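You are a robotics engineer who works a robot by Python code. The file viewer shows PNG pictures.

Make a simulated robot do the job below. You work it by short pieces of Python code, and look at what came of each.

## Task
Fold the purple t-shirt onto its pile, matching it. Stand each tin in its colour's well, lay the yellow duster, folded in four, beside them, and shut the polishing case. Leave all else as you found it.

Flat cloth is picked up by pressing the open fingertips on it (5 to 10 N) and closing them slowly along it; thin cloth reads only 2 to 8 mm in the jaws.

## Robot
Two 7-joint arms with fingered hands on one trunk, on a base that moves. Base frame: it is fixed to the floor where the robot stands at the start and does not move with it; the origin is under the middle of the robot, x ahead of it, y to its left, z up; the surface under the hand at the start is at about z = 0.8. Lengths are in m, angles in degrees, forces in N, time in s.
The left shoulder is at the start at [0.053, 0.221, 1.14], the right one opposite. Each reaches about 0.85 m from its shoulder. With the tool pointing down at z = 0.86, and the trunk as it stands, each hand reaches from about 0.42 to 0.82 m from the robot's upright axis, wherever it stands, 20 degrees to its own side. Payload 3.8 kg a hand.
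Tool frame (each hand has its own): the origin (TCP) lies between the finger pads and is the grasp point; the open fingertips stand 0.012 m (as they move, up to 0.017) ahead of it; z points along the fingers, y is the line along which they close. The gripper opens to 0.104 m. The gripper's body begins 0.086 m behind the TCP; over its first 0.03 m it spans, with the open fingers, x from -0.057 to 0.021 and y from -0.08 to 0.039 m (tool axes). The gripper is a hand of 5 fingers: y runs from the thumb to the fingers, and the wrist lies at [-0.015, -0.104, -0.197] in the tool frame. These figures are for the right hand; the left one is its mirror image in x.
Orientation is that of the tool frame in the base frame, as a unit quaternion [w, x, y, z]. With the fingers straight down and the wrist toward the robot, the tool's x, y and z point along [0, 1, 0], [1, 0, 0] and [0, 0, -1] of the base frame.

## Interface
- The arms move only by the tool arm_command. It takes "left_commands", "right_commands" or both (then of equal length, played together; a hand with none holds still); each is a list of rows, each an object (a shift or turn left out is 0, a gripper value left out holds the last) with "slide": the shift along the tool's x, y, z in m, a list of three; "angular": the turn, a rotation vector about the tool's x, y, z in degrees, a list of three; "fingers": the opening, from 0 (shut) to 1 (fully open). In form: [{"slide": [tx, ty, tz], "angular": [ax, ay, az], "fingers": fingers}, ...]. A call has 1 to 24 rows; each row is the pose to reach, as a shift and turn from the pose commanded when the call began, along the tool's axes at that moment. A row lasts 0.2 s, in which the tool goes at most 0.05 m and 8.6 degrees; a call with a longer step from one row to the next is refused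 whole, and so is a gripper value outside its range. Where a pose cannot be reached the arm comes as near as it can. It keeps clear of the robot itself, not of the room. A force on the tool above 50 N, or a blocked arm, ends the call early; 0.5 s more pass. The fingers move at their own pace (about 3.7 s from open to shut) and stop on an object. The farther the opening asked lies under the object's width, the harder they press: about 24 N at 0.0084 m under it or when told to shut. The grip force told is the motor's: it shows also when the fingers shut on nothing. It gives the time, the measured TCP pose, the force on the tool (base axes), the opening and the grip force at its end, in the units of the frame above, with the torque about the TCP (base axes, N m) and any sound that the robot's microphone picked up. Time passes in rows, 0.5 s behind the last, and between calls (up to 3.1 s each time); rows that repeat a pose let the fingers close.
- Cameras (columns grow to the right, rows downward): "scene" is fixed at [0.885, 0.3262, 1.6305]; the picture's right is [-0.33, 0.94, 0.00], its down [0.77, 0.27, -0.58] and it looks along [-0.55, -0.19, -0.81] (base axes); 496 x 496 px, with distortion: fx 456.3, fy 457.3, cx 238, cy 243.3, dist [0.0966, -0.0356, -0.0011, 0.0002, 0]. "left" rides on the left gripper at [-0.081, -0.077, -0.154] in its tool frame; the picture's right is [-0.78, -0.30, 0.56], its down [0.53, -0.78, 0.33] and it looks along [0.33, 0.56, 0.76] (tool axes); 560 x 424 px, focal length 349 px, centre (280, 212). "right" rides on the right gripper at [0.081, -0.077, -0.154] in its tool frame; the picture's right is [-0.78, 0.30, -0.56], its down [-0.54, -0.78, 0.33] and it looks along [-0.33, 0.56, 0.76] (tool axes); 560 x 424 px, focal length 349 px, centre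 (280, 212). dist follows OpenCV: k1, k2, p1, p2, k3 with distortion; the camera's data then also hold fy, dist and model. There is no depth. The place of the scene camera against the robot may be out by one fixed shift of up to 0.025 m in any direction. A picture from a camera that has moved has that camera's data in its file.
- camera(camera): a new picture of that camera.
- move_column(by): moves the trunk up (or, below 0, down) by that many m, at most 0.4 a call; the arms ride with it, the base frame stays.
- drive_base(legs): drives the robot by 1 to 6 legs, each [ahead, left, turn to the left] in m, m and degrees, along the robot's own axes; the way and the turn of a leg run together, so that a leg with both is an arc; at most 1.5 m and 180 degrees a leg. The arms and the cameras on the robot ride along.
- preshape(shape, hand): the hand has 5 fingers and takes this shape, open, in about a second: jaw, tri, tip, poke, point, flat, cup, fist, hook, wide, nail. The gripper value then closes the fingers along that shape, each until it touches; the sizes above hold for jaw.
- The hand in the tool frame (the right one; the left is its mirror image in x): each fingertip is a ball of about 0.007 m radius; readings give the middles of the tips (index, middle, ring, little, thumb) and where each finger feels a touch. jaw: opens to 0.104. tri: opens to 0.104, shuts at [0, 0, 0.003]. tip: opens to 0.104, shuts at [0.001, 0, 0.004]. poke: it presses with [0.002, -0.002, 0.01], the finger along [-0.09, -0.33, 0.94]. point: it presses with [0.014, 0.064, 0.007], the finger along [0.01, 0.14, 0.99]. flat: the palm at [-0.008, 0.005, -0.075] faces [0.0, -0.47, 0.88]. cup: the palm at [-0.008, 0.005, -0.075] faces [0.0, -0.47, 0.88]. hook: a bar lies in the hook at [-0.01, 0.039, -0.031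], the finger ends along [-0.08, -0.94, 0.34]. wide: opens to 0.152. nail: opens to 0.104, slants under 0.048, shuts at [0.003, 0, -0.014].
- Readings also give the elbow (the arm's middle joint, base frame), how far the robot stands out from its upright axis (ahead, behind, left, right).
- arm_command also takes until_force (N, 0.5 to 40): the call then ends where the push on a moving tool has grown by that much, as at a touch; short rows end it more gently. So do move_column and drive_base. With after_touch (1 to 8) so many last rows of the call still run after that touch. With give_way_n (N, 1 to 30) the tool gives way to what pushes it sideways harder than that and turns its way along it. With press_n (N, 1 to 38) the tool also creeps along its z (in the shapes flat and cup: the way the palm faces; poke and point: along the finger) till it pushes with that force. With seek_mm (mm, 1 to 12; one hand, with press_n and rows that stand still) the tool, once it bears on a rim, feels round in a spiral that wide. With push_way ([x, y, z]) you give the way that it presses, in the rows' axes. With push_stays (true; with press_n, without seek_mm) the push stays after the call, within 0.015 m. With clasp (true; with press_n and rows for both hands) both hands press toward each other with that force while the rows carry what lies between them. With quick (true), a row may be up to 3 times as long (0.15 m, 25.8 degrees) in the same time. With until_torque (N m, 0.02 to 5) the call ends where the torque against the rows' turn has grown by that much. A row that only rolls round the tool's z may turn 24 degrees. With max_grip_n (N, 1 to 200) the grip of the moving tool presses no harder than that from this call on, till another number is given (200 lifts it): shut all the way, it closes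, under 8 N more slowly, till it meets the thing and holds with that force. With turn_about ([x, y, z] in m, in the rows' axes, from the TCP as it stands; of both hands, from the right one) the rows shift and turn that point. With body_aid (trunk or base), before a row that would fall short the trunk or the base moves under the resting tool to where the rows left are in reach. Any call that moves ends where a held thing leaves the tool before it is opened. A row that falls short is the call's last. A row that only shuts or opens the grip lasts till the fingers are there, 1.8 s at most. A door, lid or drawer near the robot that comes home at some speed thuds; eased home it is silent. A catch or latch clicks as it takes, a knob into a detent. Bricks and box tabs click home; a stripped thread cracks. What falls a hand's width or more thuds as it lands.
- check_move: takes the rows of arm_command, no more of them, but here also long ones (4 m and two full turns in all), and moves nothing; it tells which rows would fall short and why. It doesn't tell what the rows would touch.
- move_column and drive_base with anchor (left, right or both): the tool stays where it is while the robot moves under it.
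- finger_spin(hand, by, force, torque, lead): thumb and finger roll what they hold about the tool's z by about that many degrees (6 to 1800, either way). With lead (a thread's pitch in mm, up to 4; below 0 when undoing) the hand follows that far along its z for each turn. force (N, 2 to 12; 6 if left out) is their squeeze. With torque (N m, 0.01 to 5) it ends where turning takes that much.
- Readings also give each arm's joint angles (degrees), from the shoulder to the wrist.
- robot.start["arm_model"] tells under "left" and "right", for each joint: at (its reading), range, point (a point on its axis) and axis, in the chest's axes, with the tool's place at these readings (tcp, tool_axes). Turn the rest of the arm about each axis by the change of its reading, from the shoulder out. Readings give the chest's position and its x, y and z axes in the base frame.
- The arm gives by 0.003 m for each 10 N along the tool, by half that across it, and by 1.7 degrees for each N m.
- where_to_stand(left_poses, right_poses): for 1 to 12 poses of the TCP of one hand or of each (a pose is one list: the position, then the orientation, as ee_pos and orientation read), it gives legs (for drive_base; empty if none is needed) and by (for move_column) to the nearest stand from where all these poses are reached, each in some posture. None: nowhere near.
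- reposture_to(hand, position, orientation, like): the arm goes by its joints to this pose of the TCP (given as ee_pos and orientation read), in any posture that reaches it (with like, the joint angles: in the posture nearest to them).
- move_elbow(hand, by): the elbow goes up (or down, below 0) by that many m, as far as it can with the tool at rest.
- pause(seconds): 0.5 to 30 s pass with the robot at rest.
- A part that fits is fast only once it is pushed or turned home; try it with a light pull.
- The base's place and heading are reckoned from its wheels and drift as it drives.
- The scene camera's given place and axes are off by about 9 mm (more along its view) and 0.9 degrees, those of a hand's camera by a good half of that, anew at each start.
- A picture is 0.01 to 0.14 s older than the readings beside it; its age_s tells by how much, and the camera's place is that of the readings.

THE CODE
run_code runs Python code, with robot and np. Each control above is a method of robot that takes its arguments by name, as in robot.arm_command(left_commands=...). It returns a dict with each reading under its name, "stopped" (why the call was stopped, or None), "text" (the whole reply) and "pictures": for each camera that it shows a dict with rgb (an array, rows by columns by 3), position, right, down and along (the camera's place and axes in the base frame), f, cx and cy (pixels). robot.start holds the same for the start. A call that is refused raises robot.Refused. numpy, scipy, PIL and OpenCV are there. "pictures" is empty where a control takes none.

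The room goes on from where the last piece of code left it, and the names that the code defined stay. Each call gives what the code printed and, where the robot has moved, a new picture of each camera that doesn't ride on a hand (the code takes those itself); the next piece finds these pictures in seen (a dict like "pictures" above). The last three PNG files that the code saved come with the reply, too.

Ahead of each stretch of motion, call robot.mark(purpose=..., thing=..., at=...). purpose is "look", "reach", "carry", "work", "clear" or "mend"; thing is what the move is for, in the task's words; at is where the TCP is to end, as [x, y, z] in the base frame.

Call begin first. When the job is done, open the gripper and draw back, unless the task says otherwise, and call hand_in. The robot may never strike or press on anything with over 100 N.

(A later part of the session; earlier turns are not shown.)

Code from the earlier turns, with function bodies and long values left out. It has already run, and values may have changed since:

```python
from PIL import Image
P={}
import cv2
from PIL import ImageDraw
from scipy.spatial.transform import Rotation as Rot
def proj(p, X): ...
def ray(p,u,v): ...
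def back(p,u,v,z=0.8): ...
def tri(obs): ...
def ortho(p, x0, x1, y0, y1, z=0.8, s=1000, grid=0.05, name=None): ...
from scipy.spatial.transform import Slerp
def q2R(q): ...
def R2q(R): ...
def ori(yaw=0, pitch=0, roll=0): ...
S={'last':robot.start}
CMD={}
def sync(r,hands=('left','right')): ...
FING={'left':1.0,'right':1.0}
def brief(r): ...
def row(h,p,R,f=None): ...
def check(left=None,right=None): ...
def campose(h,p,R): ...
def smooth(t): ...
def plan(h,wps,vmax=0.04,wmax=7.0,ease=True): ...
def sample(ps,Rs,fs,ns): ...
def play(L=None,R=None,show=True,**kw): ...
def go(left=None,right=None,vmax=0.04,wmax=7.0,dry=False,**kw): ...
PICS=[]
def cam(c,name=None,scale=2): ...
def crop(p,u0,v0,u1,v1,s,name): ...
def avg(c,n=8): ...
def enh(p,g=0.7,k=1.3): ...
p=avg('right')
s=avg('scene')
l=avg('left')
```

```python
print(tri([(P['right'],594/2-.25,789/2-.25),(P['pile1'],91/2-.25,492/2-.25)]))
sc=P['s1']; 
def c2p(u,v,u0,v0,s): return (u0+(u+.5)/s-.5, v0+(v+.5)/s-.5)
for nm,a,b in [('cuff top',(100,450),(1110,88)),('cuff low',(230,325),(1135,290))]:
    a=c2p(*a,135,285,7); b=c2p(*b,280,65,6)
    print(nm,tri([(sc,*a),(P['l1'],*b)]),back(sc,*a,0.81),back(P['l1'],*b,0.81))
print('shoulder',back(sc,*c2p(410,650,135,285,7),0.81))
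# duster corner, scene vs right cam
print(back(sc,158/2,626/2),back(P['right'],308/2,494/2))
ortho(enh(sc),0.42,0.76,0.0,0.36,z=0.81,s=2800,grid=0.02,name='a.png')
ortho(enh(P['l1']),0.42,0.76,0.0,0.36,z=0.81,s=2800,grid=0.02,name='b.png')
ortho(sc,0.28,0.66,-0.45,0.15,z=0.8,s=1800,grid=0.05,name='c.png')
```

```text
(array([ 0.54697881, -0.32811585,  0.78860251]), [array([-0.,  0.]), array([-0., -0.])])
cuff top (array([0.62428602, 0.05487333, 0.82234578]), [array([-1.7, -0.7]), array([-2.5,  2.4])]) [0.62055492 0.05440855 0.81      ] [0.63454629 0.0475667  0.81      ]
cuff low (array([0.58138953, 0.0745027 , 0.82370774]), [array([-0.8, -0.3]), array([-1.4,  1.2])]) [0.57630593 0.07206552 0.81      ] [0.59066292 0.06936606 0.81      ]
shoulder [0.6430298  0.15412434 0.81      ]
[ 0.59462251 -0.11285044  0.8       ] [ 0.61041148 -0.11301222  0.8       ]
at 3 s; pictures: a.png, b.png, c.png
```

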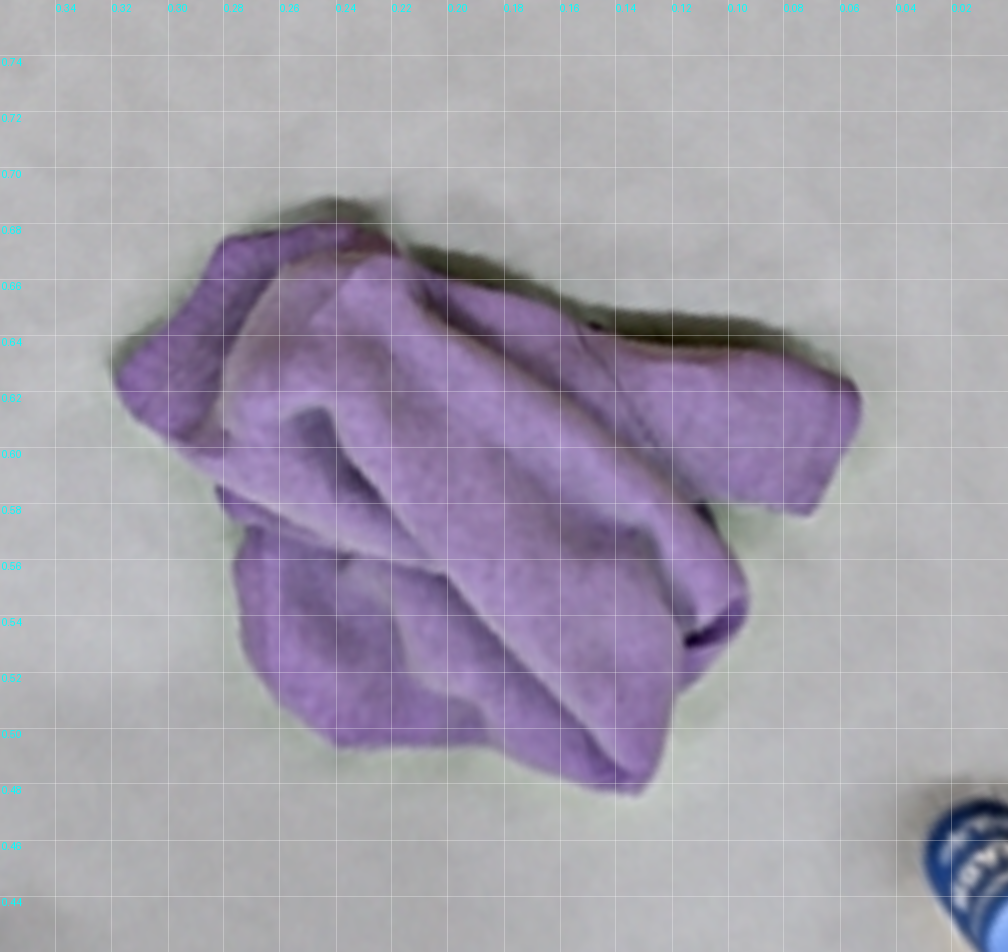

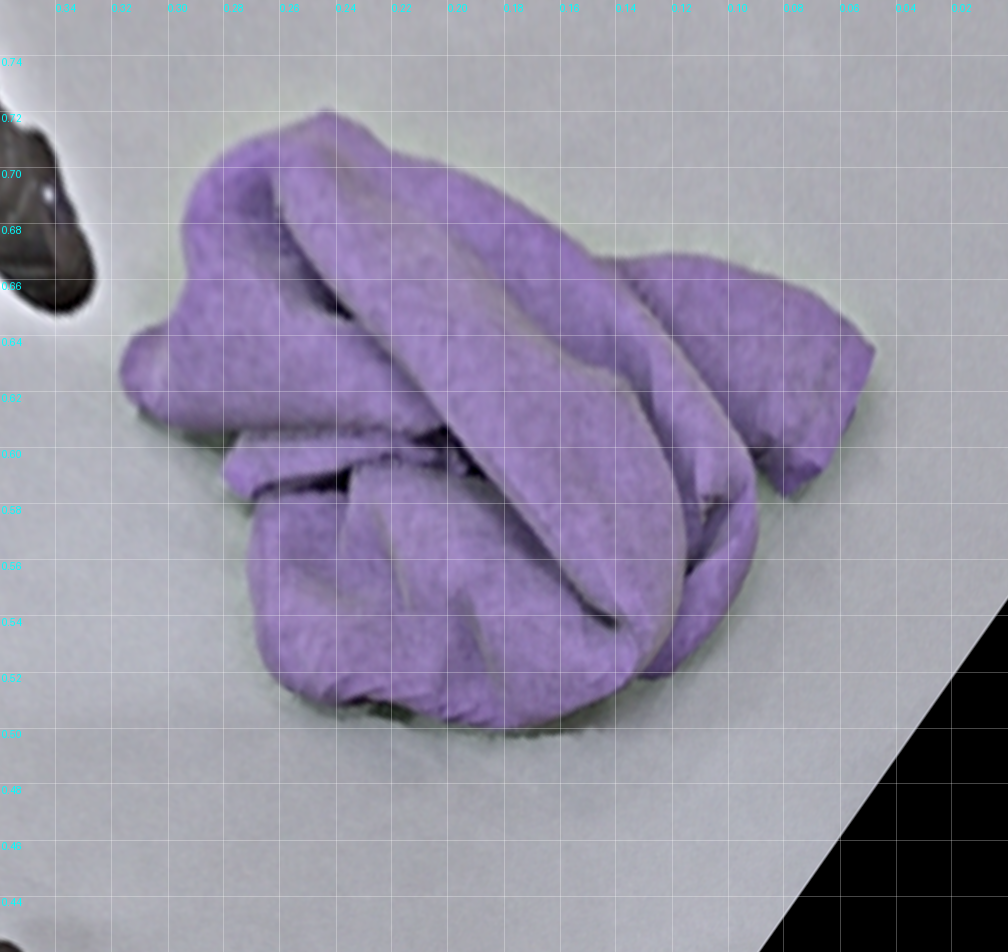

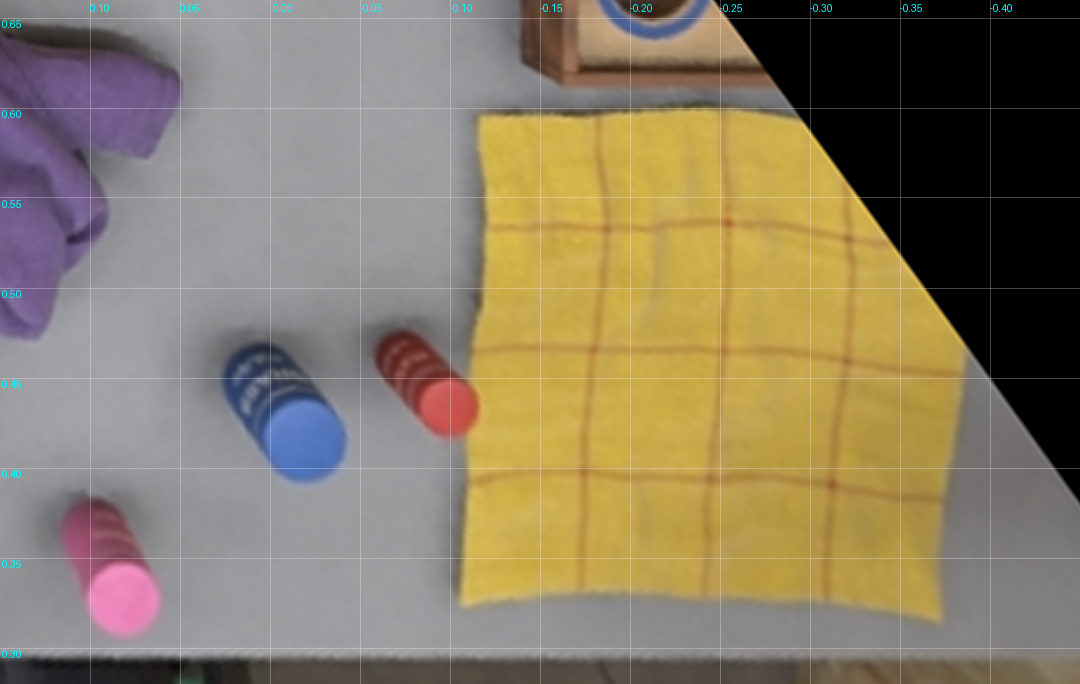

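```python
def flow(left=None,right=None,vmax=0.04,wmax=7.0,blend=0.35,dry=False,**kw):
    """smooth path through waypoints; both hands need the same number of them"""
    pl={h:plan(h,w,vmax,wmax) for h,w in(('left',left),('right',right)) if w}
    cost=np.max([pl[h][3] for h in pl],0); T=np.r_[0,np.cumsum(cost)]
    tot=T[-1]; ramp=min(2.0,tot); n=int(np.ceil(tot+ramp)); 
    tt=np.linspace(0,1,2001); r_=ramp/(tot+ramp)
    v=np.minimum(1,np.minimum(tt,1-tt)/r_); s=np.cumsum(v); s=(s-s[0])/(s[-1]-s[0])*tot
    ss=np.interp(np.arange(1,n+1)/n,tt,s); D={}
    for h in pl:
        ps,Rs,fs,_=pl[h]; ps=np.array(ps); sl=Slerp(T,Rot.concatenate(Rs)); out=[]
        for x in ss:
            w=min(1.2 if blend else 0,x,tot-x); xs=np.clip(np.linspace(x-w,x+w,9),0,tot)
            p=np.array([np.interp(xs,T,ps[:,k]).mean() for k in range(3)])
            i=min(max(np.searchsorted(T,x-1e-9),1),len(fs)-1)
            out.append((p,sl(xs).mean(),fs[i]))
        D[h]=out
    if dry: return D
    return play(D.get('left'),D.get('right'),**kw)
check(right=[([0.635,0.085,0.88],ori(-15)),([0.635,0.085,0.81],ori(-15))])
robot.mark(purpose='reach',thing='purple t-shirt (sleeve)',at=[0.635,0.085,0.81])
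r=flow(right=[([0.58,-0.02,0.99],ori(-22),0.6),([0.635,0.085,0.885],ori(-15),0.6)])
p=avg('right',4); P['g1']=p
Image.fromarray(p['rgb']).resize((1120,848),Image.LANCZOS).save('a.png')
ortho(enh(p),0.5,0.76,-0.05,0.3,z=0.81,s=2800,grid=0.02,name='b.png')
print(r['right_fingertips'])
```

```text
every row is in reach
right fingertips at the last pose, as now bent (base frame): [[0.692, 0.076, 0.807], [0.689, 0.059, 0.806], [0.685, 0.043, 0.81], [0.679, 0.029, 0.829], [0.578, 0.1, 0.808]]
t 6.6 stopped None
  left [0.4163, 0.2469, 1.047] y [1.   0.01 0.01] z [ 0.01  0.   -1.  ] F [-0.1, -0.2, 0.0] w 0.1037 g 0.0 J [45.2, 61.0, -9.0, 137.7, 63.1, -105.1, 46.4]
  right [0.6347, 0.085, 0.8842] y [ 0.97 -0.26 -0.  ] z [-0.  0. -1.] F [-0.1, -0.3, 0.2] w 0.0626 g 0.1 J [101.7, -5.8, -107.4, 55.1, 65.3, -70.4, 84.8]
  right joints allow a turn about the tool's z of [20.0, -90.0]
[[0.0058, 0.0382, 0.004], [-0.0107, 0.0375, 0.0044], [-0.0273, 0.039, 0.0], [-0.0421, 0.041, -0.0122], [0.0008, -0.0393, 0.003]]
at 7 s; pictures: scene, a.png, b.png
```

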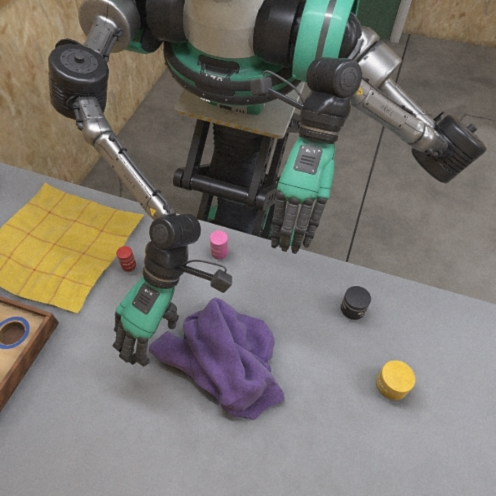

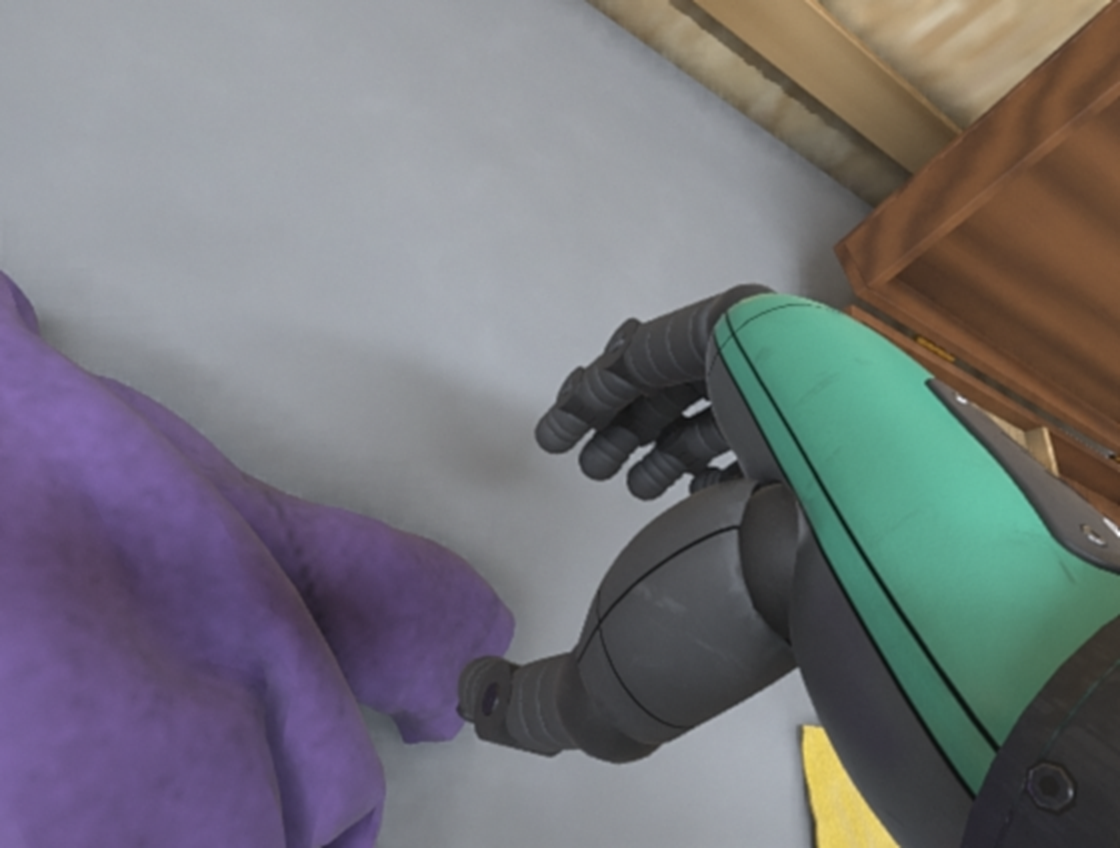

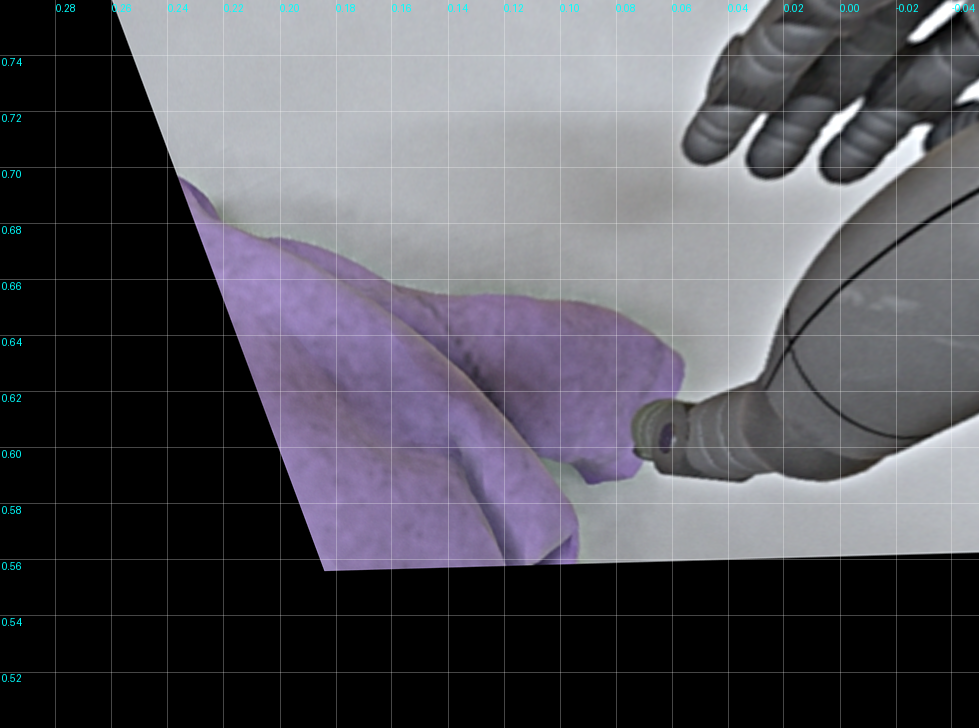

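```python
r=go(right=[([0.631,0.089,0.845],ori(-15)),([0.631,0.089,0.79],ori(-15))],vmax=0.012,until_force=5)
print(r['text'])
```

```text
t 10.4 stopped stopped in row 8 (right hand): the force on the tool changed by as much as was asked; the commanded pose now lies on the row's line, as far along as the tool got
  left [0.4162, 0.2468, 1.0471] y [1.   0.01 0.01] z [ 0.01  0.   -1.  ] F [-0.3, -0.2, 0.3] w 0.1037 g 0.1 J [45.2, 61.0, -9.0, 137.7, 63.1, -105.1, 46.4]
  right [0.6316, 0.0893, 0.813] y [ 0.97 -0.26  0.  ] z [ 0.  0. -1.] F [0.1, 0.1, 2.2] w 0.0627 g 0.0 J [87.8, -7.4, -98.7, 49.6, 48.8, -69.9, 84.1]
  right_touch [None, [-0.0086, 0.0381, 0.0128], None, None, None]
  right joints allow a turn about the tool's z of [20.0, -90.0]
  stopped in row 8 (right hand) the force on the tool changed by as much as was asked; the commanded pose now lies on the row's line, as far along as the tool got
time_s: 10.4
left_ee_pos: [0.4162, 0.2468, 1.0471]
left_orientation: [0.002, 0.705, 0.709, 0.002]
left_force: [-0.3, -0.2, 0.3]
left_moment: [0.01, -0.02, 0.03]
left_gripper_width: 0.1037
left_finger_force: 0.1
left_shape: jaw
left_fingertips: [[-0.0064, 0.0576, 0.0026], [0.0111, 0.0596, 0.0046], [0.0265, 0.0594, 0.0], [0.0423, 0.0569, -0.0191], [-0.0006, -0.0585, 0.0031]]
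left_joint angles: [45.2, 61.0, -9.0, 137.7, 63.1, -105.1, 46.4]
left_elbow: [0.1632, 0.474, 1.0409]
right_ee_pos: [0.6316, 0.0893, 0.813]
right_orientation: [0.0, 0.793, 0.609, 0.001]
right_force: [0.1, 0.1, 2.2]
right_moment: [-0.02, -0.01, 0.0]
right_gripper_width: 0.0627
right_finger_force: 0.0
right_shape: jaw
right_fingertips: [[0.0058, 0.0382, 0.004], [-0.0107, 0.0375, 0.0044], [-0.0273, 0.039, 0.0], [-0.0421, 0.041, -0.0122], [0.0008, -0.0393, 0.003]]
right_touch: [-, [-0.0086, 0.0381, 0.0128], -, -, -]
right_joint angles: [87.8, -7.4, -98.7, 49.6, 48.8, -69.9, 84.1]
right_elbow: [0.333, -0.1549, 1.0829]
right joints allow a turn about the tool's z of: [20.0, -90.0]
trunk travel left (down, up): [-0.219, 0.237]
robot x, y, heading: [-0.0002, -0.0021, 0.1]
stands out: [0.7, 0.32, 0.55, 0.31]
chest position: [0.013, -0.0002, 1.1458]
chest axes: [[0.989, -0.0001, -0.1482], [0.0001, 1.0, 0.0], [0.1482, 0.0, 0.989]]
stopped in row 8 (right hand): the force on the tool changed by as much as was asked; the commanded pose now lies on the row's line, as far along as the tool got
at 10 s; pictures: scene
```

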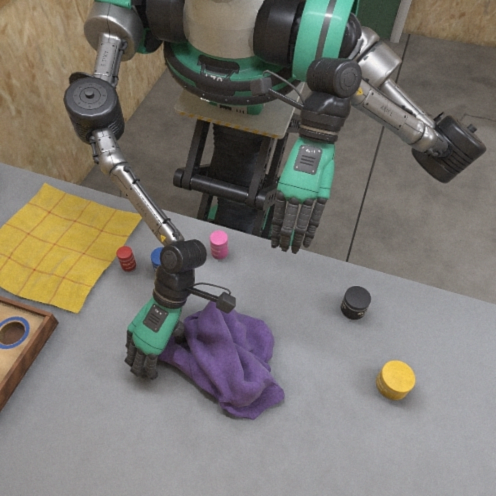

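```python
def pinch(hands,press=6,extra=3,**kw):
    n=int(np.ceil(max(FING[h] for h in hands)*3.7/0.2))
    D={h:[(CMD[h][0],CMD[h][1],max(0,FING[h]*(1-(k+1)/n))) for k in range(n+extra)][:24] for h in hands}
    return play(D.get('left'),D.get('right'),press_n=press,**kw)
robot.mark(purpose='work',thing='purple t-shirt (pinch the sleeve)',at=[0.631,0.089,0.813])
r=pinch(['right'])
p=cam('right','a.png')
```

```text
t 14.9 stopped None
  left [0.4159, 0.2467, 1.0473] y [1.   0.01 0.01] z [ 0.01  0.   -1.  ] F [-0.3, 0.0, 0.2] w 0.1037 g 0.1 J [45.2, 61.0, -9.0, 137.7, 63.1, -105.1, 46.4]
  right [0.6314, 0.0889, 0.8127] y [ 0.97 -0.26  0.  ] z [ 0.  0. -1.] F [1.0, -0.7, 5.8] w 0.0113 g 23.9 J [87.7, -7.2, -98.6, 49.9, 48.4, -69.9, 84.3]
  left_mean force [-0.29, -0.03, 0.21]
  right_mean force [1.24, -0.47, 5.77]
  right_touch [[0.0104, 0.0143, 0.0123], None, None, None, None]
  right joints allow a turn about the tool's z of [20.0, -90.0]
at 15 s; pictures: scene, a.png
```

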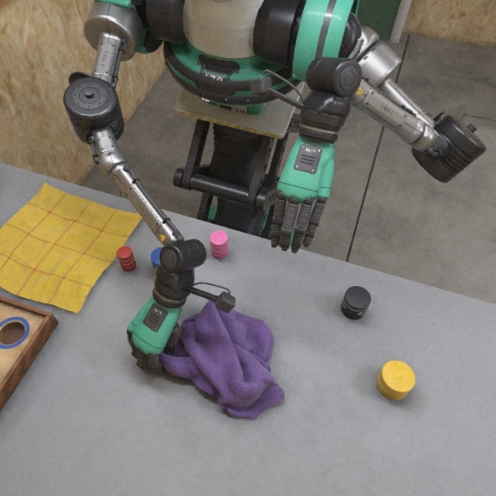

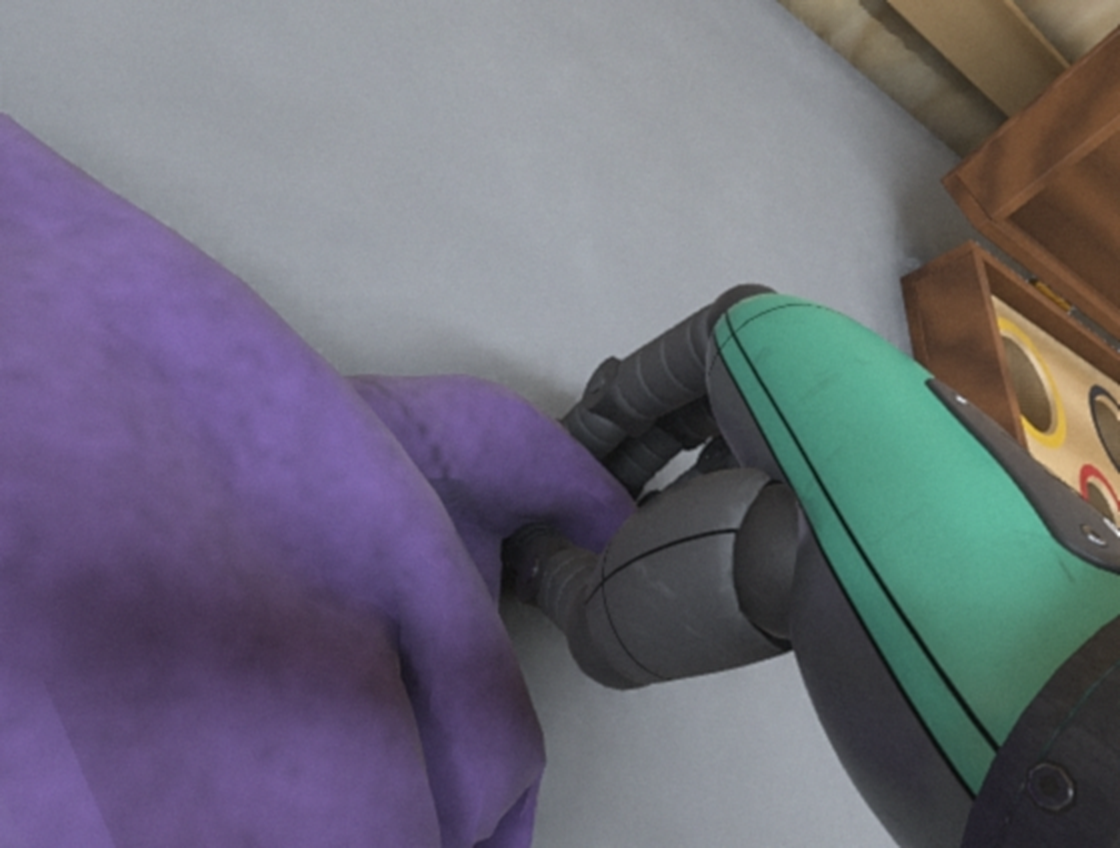

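```python
Rw=[([0.632,0.10,0.90],ori(-12,3)),([0.63,0.15,1.12],ori(5,30)),([0.62,0.16,1.34],ori(20,58))]
Lw=[([0.42,0.27,1.05],ori(-5,3)),([0.44,0.33,1.05],ori(-22,17)),([0.46,0.36,1.05],ori(-38,30))]
check(left=Lw,right=Rw)
c=campose('left',*Lw[-1]); print(c['position'])
print(proj(c,[[0.62,0.16,z] for z in (1.34,1.2,1.1,1.0,0.9,0.8)]))
print(proj(P['scene'],[[0.62,0.16,z] for z in (1.34,1.2,1.1,1.0,0.9,0.8)]))
```

```text
every row is in reach
left fingertips at the last pose, as now bent (base frame): [[0.497, 0.323, 1.077], [0.509, 0.336, 1.077], [0.518, 0.349, 1.081], [0.518, 0.369, 1.096], [0.421, 0.391, 1.02]]
right fingertips at the last pose, as now bent (base frame): [[0.629, 0.171, 1.347], [0.634, 0.155, 1.346], [0.634, 0.138, 1.344], [0.631, 0.12, 1.352], [0.618, 0.163, 1.336]]
[0.29645806 0.38477891 1.14465711]
[[ 111.03662818 -196.89583096]
 [ 233.22358781  -28.43242257]
 [ 298.5528857    61.63935126]
 [ 351.49044688  134.62620695]
 [ 395.25657437  194.9680882 ]
 [ 432.04468963  245.68914146]]
[[162.38900073 153.74172209]
 [179.02248031 243.8748237 ]
 [186.89753339 287.37277979]
 [192.86533676 320.70858605]
 [197.55809906 347.142365  ]
 [201.35232514 368.64955694]]
at 15 s; pictures: scene
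```

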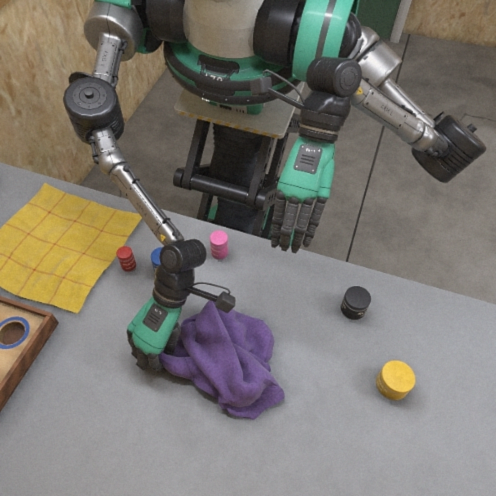

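```python
Lw=[([0.42,0.27,1.05],ori(-5,3)),([0.44,0.33,1.06],ori(-22,20)),([0.46,0.36,1.08],ori(-36,38))]
robot.mark(purpose='work',thing='purple t-shirt (lift by the sleeve to let it fall open)',at=[0.62,0.16,1.34])
r=flow(left=Lw,right=Rw,vmax=0.03)
s=avg('scene',4); l=avg('left',4); rr=avg('right',4)
crop(enh(s),90,100,320,400,4,'a.png')
Image.fromarray(enh(l)['rgb']).resize((1120,848),Image.LANCZOS).save('b.png')
Image.fromarray(enh(rr)['rgb']).resize((1120,848),Image.LANCZOS).save('c.png')
```

```text
t 19.4 stopped None
  left [0.4598, 0.3597, 1.0803] y [ 0.64 -0.46  0.62] z [ 0.5  -0.37 -0.79] F [-0.5, 0.0, 0.2] w 0.1037 g 0.0 J [13.5, 39.1, 40.5, 118.0, 91.5, -79.2, -29.0]
  right [0.6212, 0.1625, 1.3368] y [0.5  0.18 0.85] z [ 0.8   0.28 -0.53] F [0.2, 0.2, -0.8] w 0.0057 g 24.2 J [122.1, 7.1, -81.6, 79.7, 25.4, -57.3, 75.6]
  left joints allow a turn about the tool's z of [160.0, -170.0]
  right joints allow a turn about the tool's z of [70.0, -40.0]
at 20 s; pictures: scene, a.png, b.png, c.png
```

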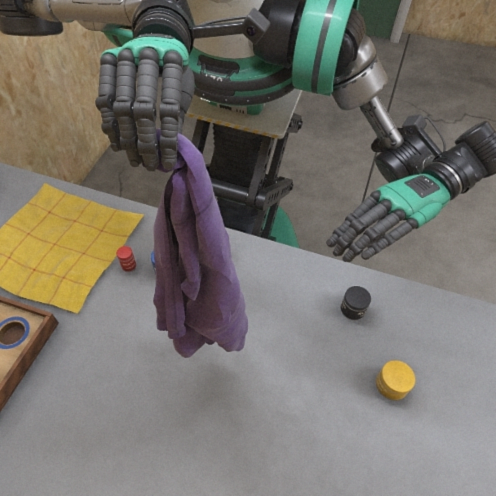

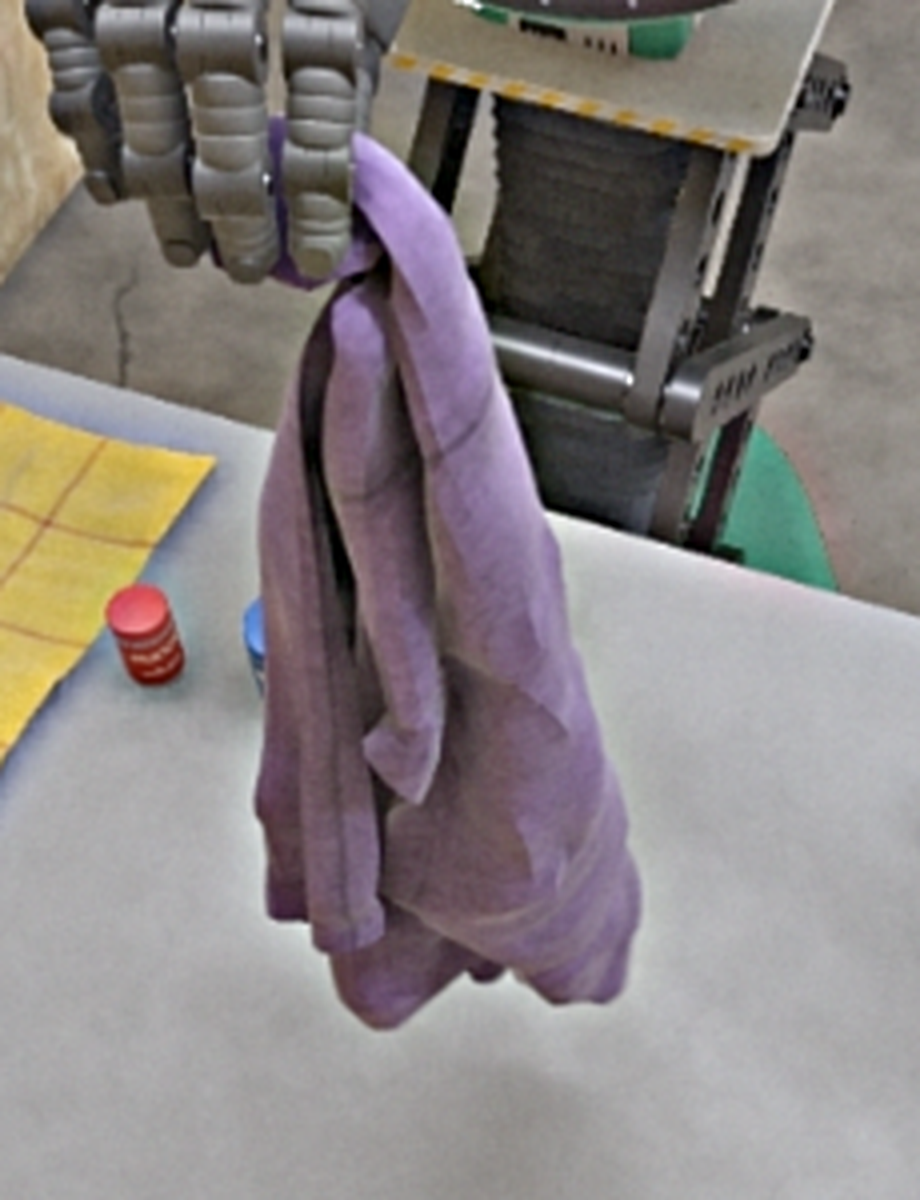

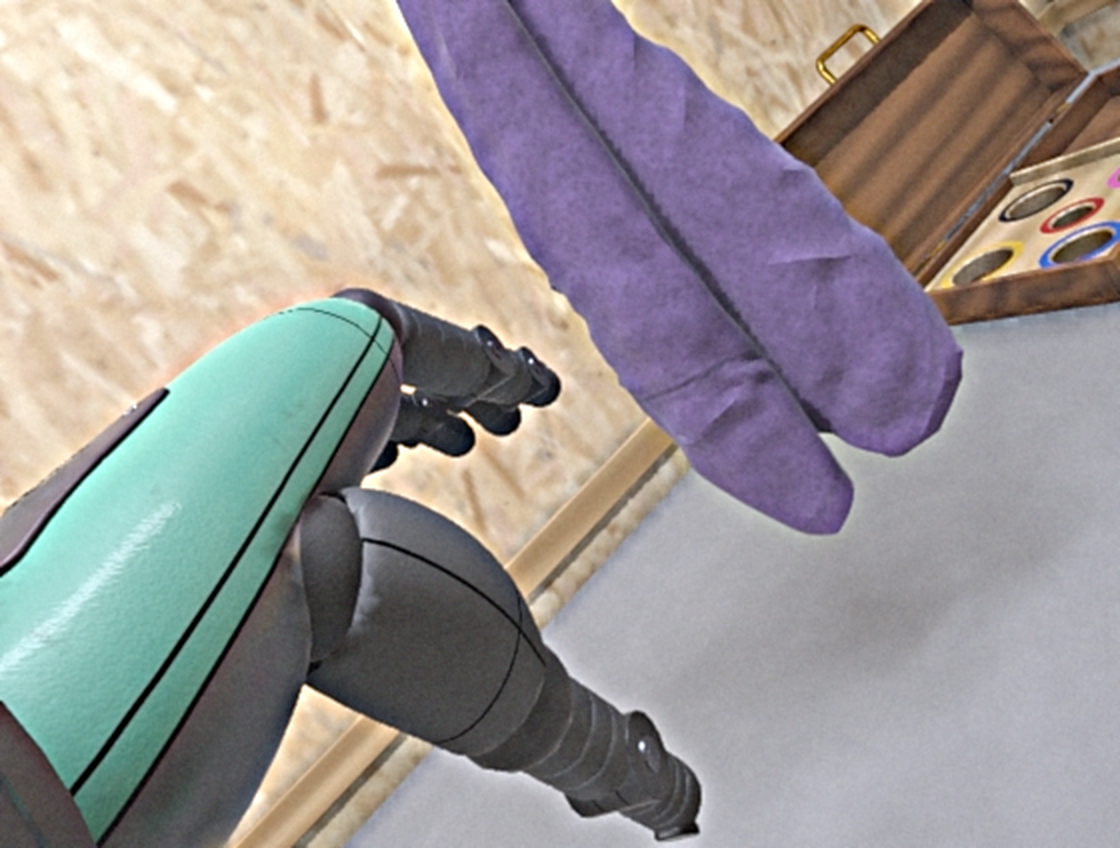

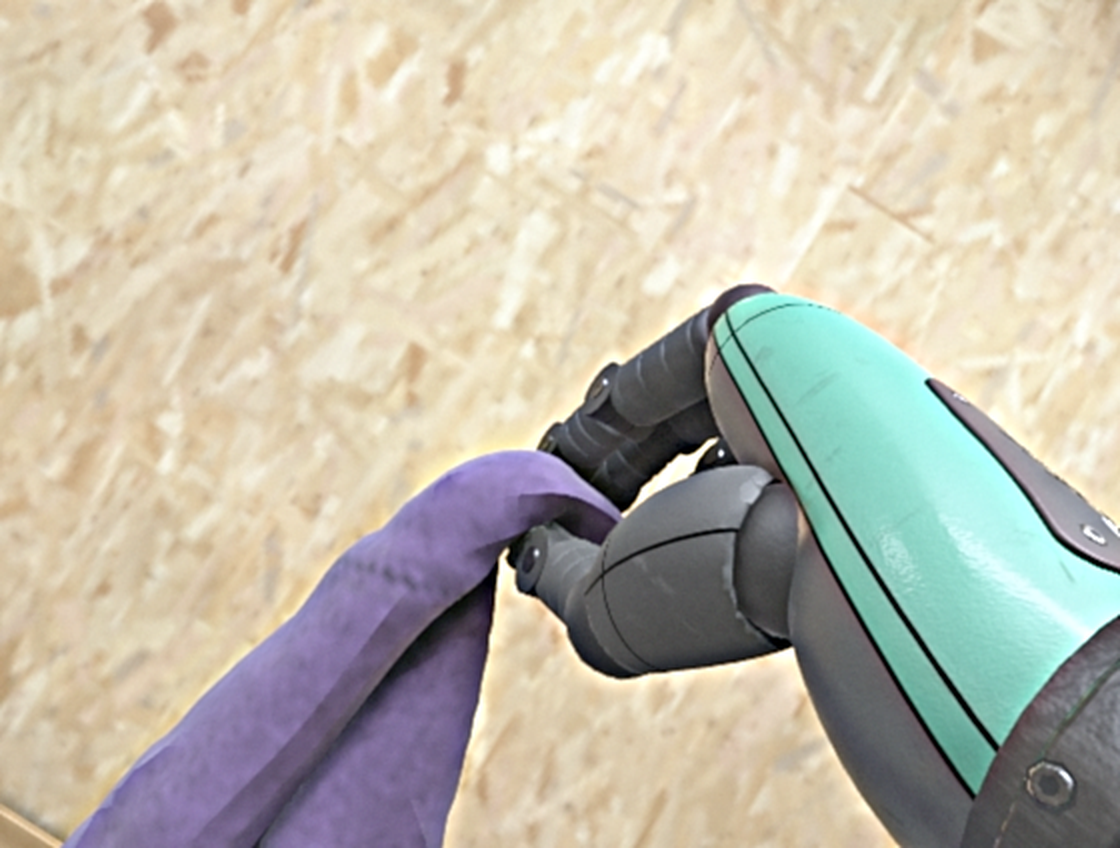

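```python
P['h_s'],P['h_l']=s,l
def upright(p,target,f=900,W=800,H=1100,name=None,marks=()):
    o=np.asarray(p['position']); a=np.asarray(target,float)-o; a/=np.linalg.norm(a)
    rgt=np.cross(a,[0,0,1]); rgt/=np.linalg.norm(rgt); dn=np.cross(a,rgt)
    v={'position':o,'right':rgt,'down':dn,'along':a,'f':f,'cx':W/2,'cy':H/2}
    U,V=np.meshgrid(np.arange(W),np.arange(H))
    X=o+((U-W/2)/f)[...,None]*rgt+((V-H/2)/f)[...,None]*dn+a
    uv=proj(p,X).astype(np.float32); v['rgb']=cv2.remap(p['rgb'],uv[...,0],uv[...,1],cv2.INTER_CUBIC)
    I=Image.fromarray(v['rgb']); D=ImageDraw.Draw(I)
    for m in marks:
        u,w=proj(v,m); D.ellipse([u-3,w-3,u+3,w+3],outline=(255,255,0))
    if name: I.save(name)
    return v
vl=upright(enh(l,0.7,1.6),[0.62,0.18,1.03],f=1100,name='a.png')
vs=upright(enh(s,0.6,1.6),[0.62,0.18,1.05],f=3000,W=900,name='b.png')
```

```text
at 20 s; pictures: a.png, b.png
```

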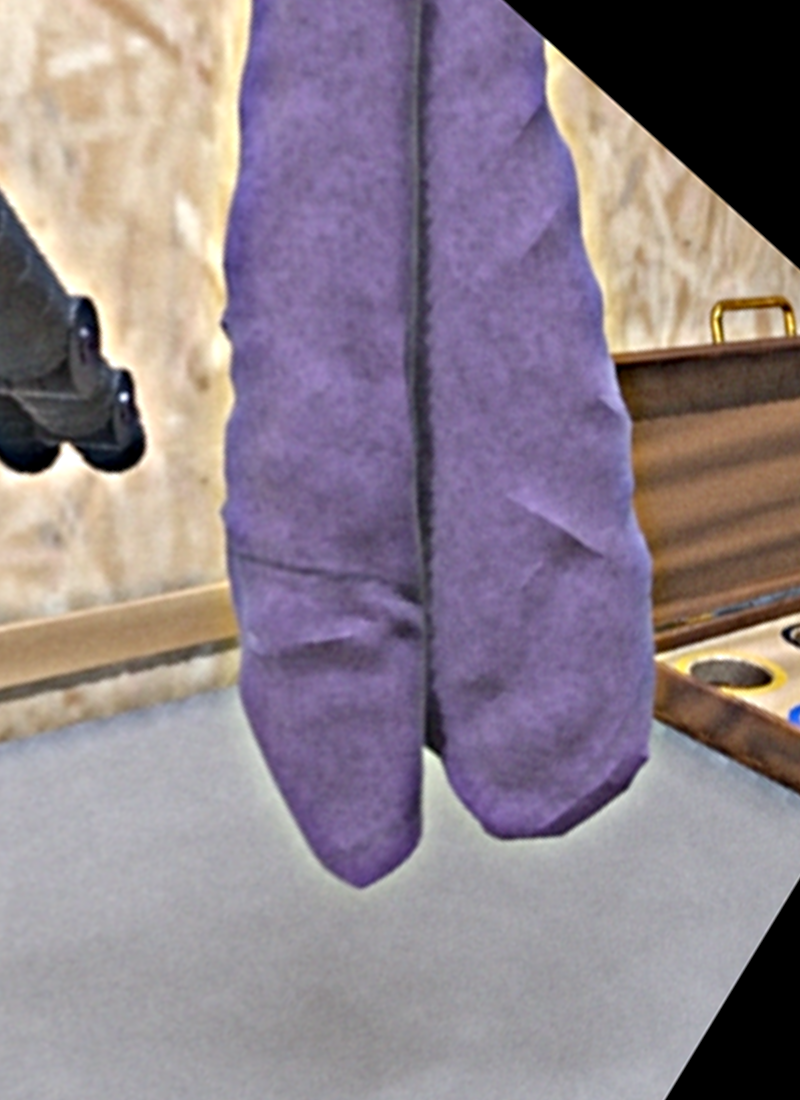

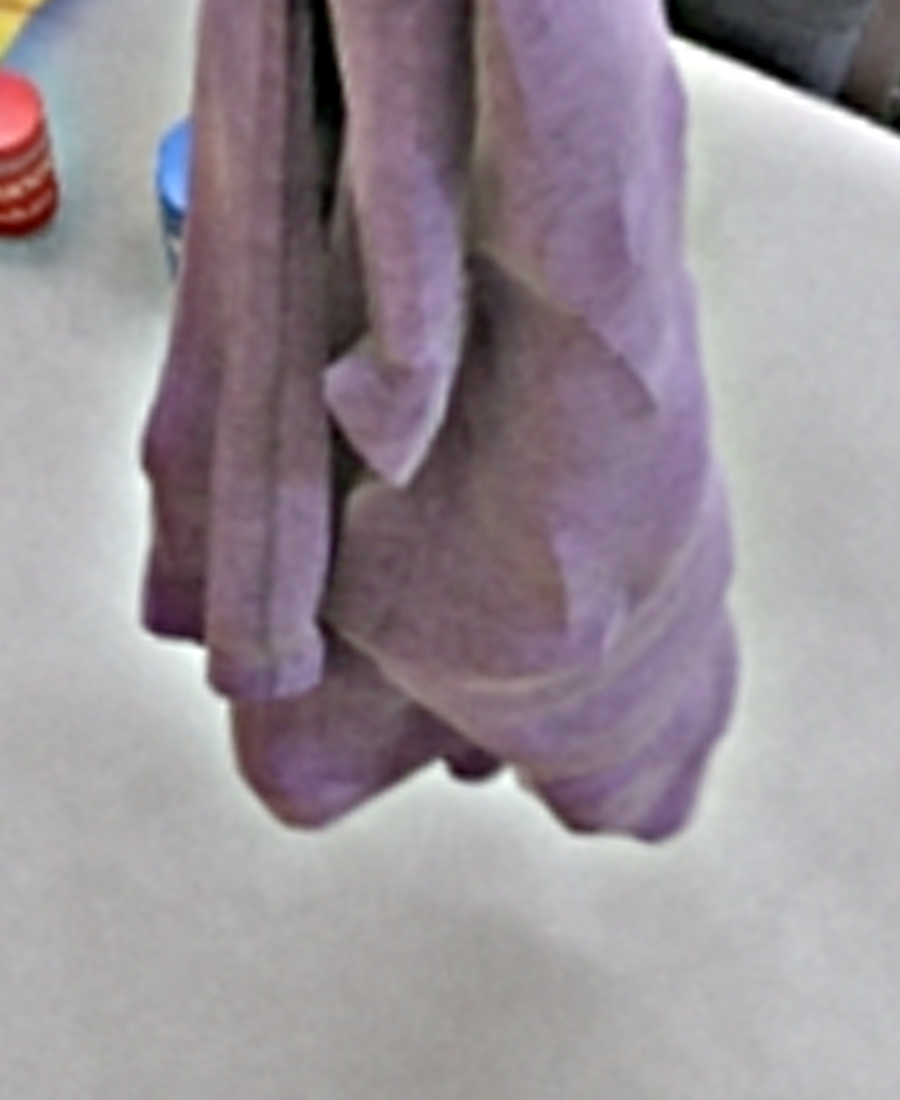

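```python
for a,b in [((360,886),(660,840)),((360,886),(580,830)),((240,690),(730,690)),((228,550),(600,660)),((228,550),(500,690)),((520,838),(310,825)),((520,838),(480,775)),((420,590),(730,580)),((420,840),(660,840))]:
    X,e=tri([(vl,*a),(vs,*b)]); print(a,b,np.round(X,3),e)
# epipolar lines of left-cam points drawn into the scene view
I=Image.fromarray(vs['rgb']); D=ImageDraw.Draw(I)
for (u,v),col in [((360,886),'yellow'),((240,690),'cyan'),((228,550),'red'),((420,590),'lime'),((420,840),'white'),((520,838),'orange'),((648,755),'blue')]:
    d=ray(vl,u,v)
    pts=[vl['position']+d*t for t in np.arange(0.30,0.56,0.02)]
    uv=proj(vs,pts); D.line([tuple(x) for x in uv],fill=col)
    for t,x in zip(np.arange(0.30,0.56,0.02),uv): D.text(tuple(x),f'{t:.2f}',fill=col)
I.save('a.png')
```

```text
(360, 886) (660, 840) [0.599 0.223 0.908] [array([-27.1,   9.5]), array([-26.7, -31.2])]
(360, 886) (580, 830) [0.607 0.209 0.901] [array([-7. ,  2.6]), array([-7.2, -8.3])]
(240, 690) (730, 690) [0.6   0.248 1.   ] [array([18.8, -6.6]), array([20. , 20.8])]
(228, 550) (600, 660) [0.629 0.232 1.041] [array([ 34.4, -12.7]), array([39.9, 44.3])]
(228, 550) (500, 690) [0.646 0.22  1.036] [array([ 44.6, -17.2]), array([54.6, 61. ])]
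(520, 838) (310, 825) [0.626 0.131 0.881] [array([-32.2,  12.2]), array([-30.5, -47.3])]
(520, 838) (480, 775) [0.596 0.163 0.905] [array([-51.9,  18.5]), array([-44.7, -69.8])]
(420, 590) (730, 580) [0.576 0.218 1.028] [array([-49.2,  18.2]), array([-41.5, -62.5])]
(420, 840) (660, 840) [0.597 0.212 0.921] [array([-61. ,  19.8]), array([-55.9, -74.6])]
at 20 s; pictures: a.png
```

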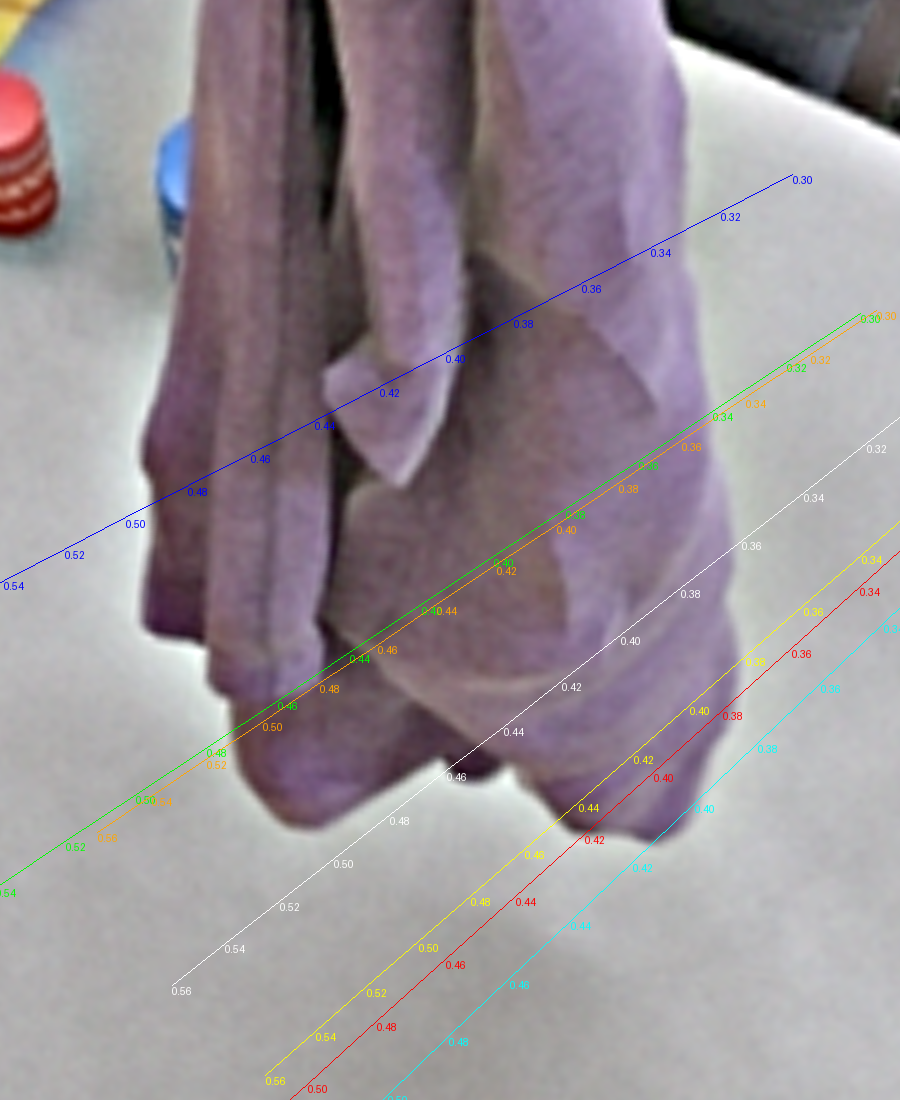

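```python
def tips(r,h): return np.array(r[h+'_ee_pos'])+q2R(r[h+'_orientation']).apply(np.array(r[h+'_fingertips']))
def zoom(p,box,s,pts=(),col='yellow',rad=0.007):
    u0,v0,u1,v1=box
    I=Image.fromarray(p['rgb'][v0:v1,u0:u1]).resize(((u1-u0)*s,(v1-v0)*s),Image.LANCZOS); D=ImageDraw.Draw(I)
    for X in pts:
        u,v=proj(p,X); u=(u-u0+.5)*s; v=(v-v0+.5)*s; rr=rad*p['f']/((np.asarray(X)-p['position'])@p['along'])*s
        D.ellipse([u-rr,v-rr,u+rr,v+rr],outline=col)
    return I
def tile(ims,name,ncol=2):
    w=max(i.width for i in ims); h=max(i.height for i in ims); nr=int(np.ceil(len(ims)/ncol))
    T=Image.new('RGB',(w*ncol,h*nr))
    for k,i in enumerate(ims): T.paste(i,((k%ncol)*w,(k//ncol)*h))
    T.save(name)
rh=S['last']; P['h_r']=rh
e=lambda p:enh(p,0.55,1.0)
tile([zoom(e(P['s1']),(255,200,335,270),8,tips(robot.start,'left')),
      zoom(e(P['h_s']),(315,205,395,275),8,tips(rh,'left')),
      zoom(e(P['h_s']),(105,115,185,185),8,tips(rh,'right')),
      zoom(e(P['scene']),(0,205,80,275),8,tips(robot.start,'right'))],'a.png')
tile([zoom(e(P['h_l']),(200,150,320,250),6,tips(rh,'left')),zoom(e(P['h_l']),(270,324,390,424),6,tips(rh,'left')),
      zoom(e(P['right']),(255,150,375,250),6,tips(robot.start,'right')),zoom(e(P['right']),(180,324,300,424),6,tips(robot.start,'right'))],'b.png')
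```

```text
at 20 s; pictures: a.png, b.png
```

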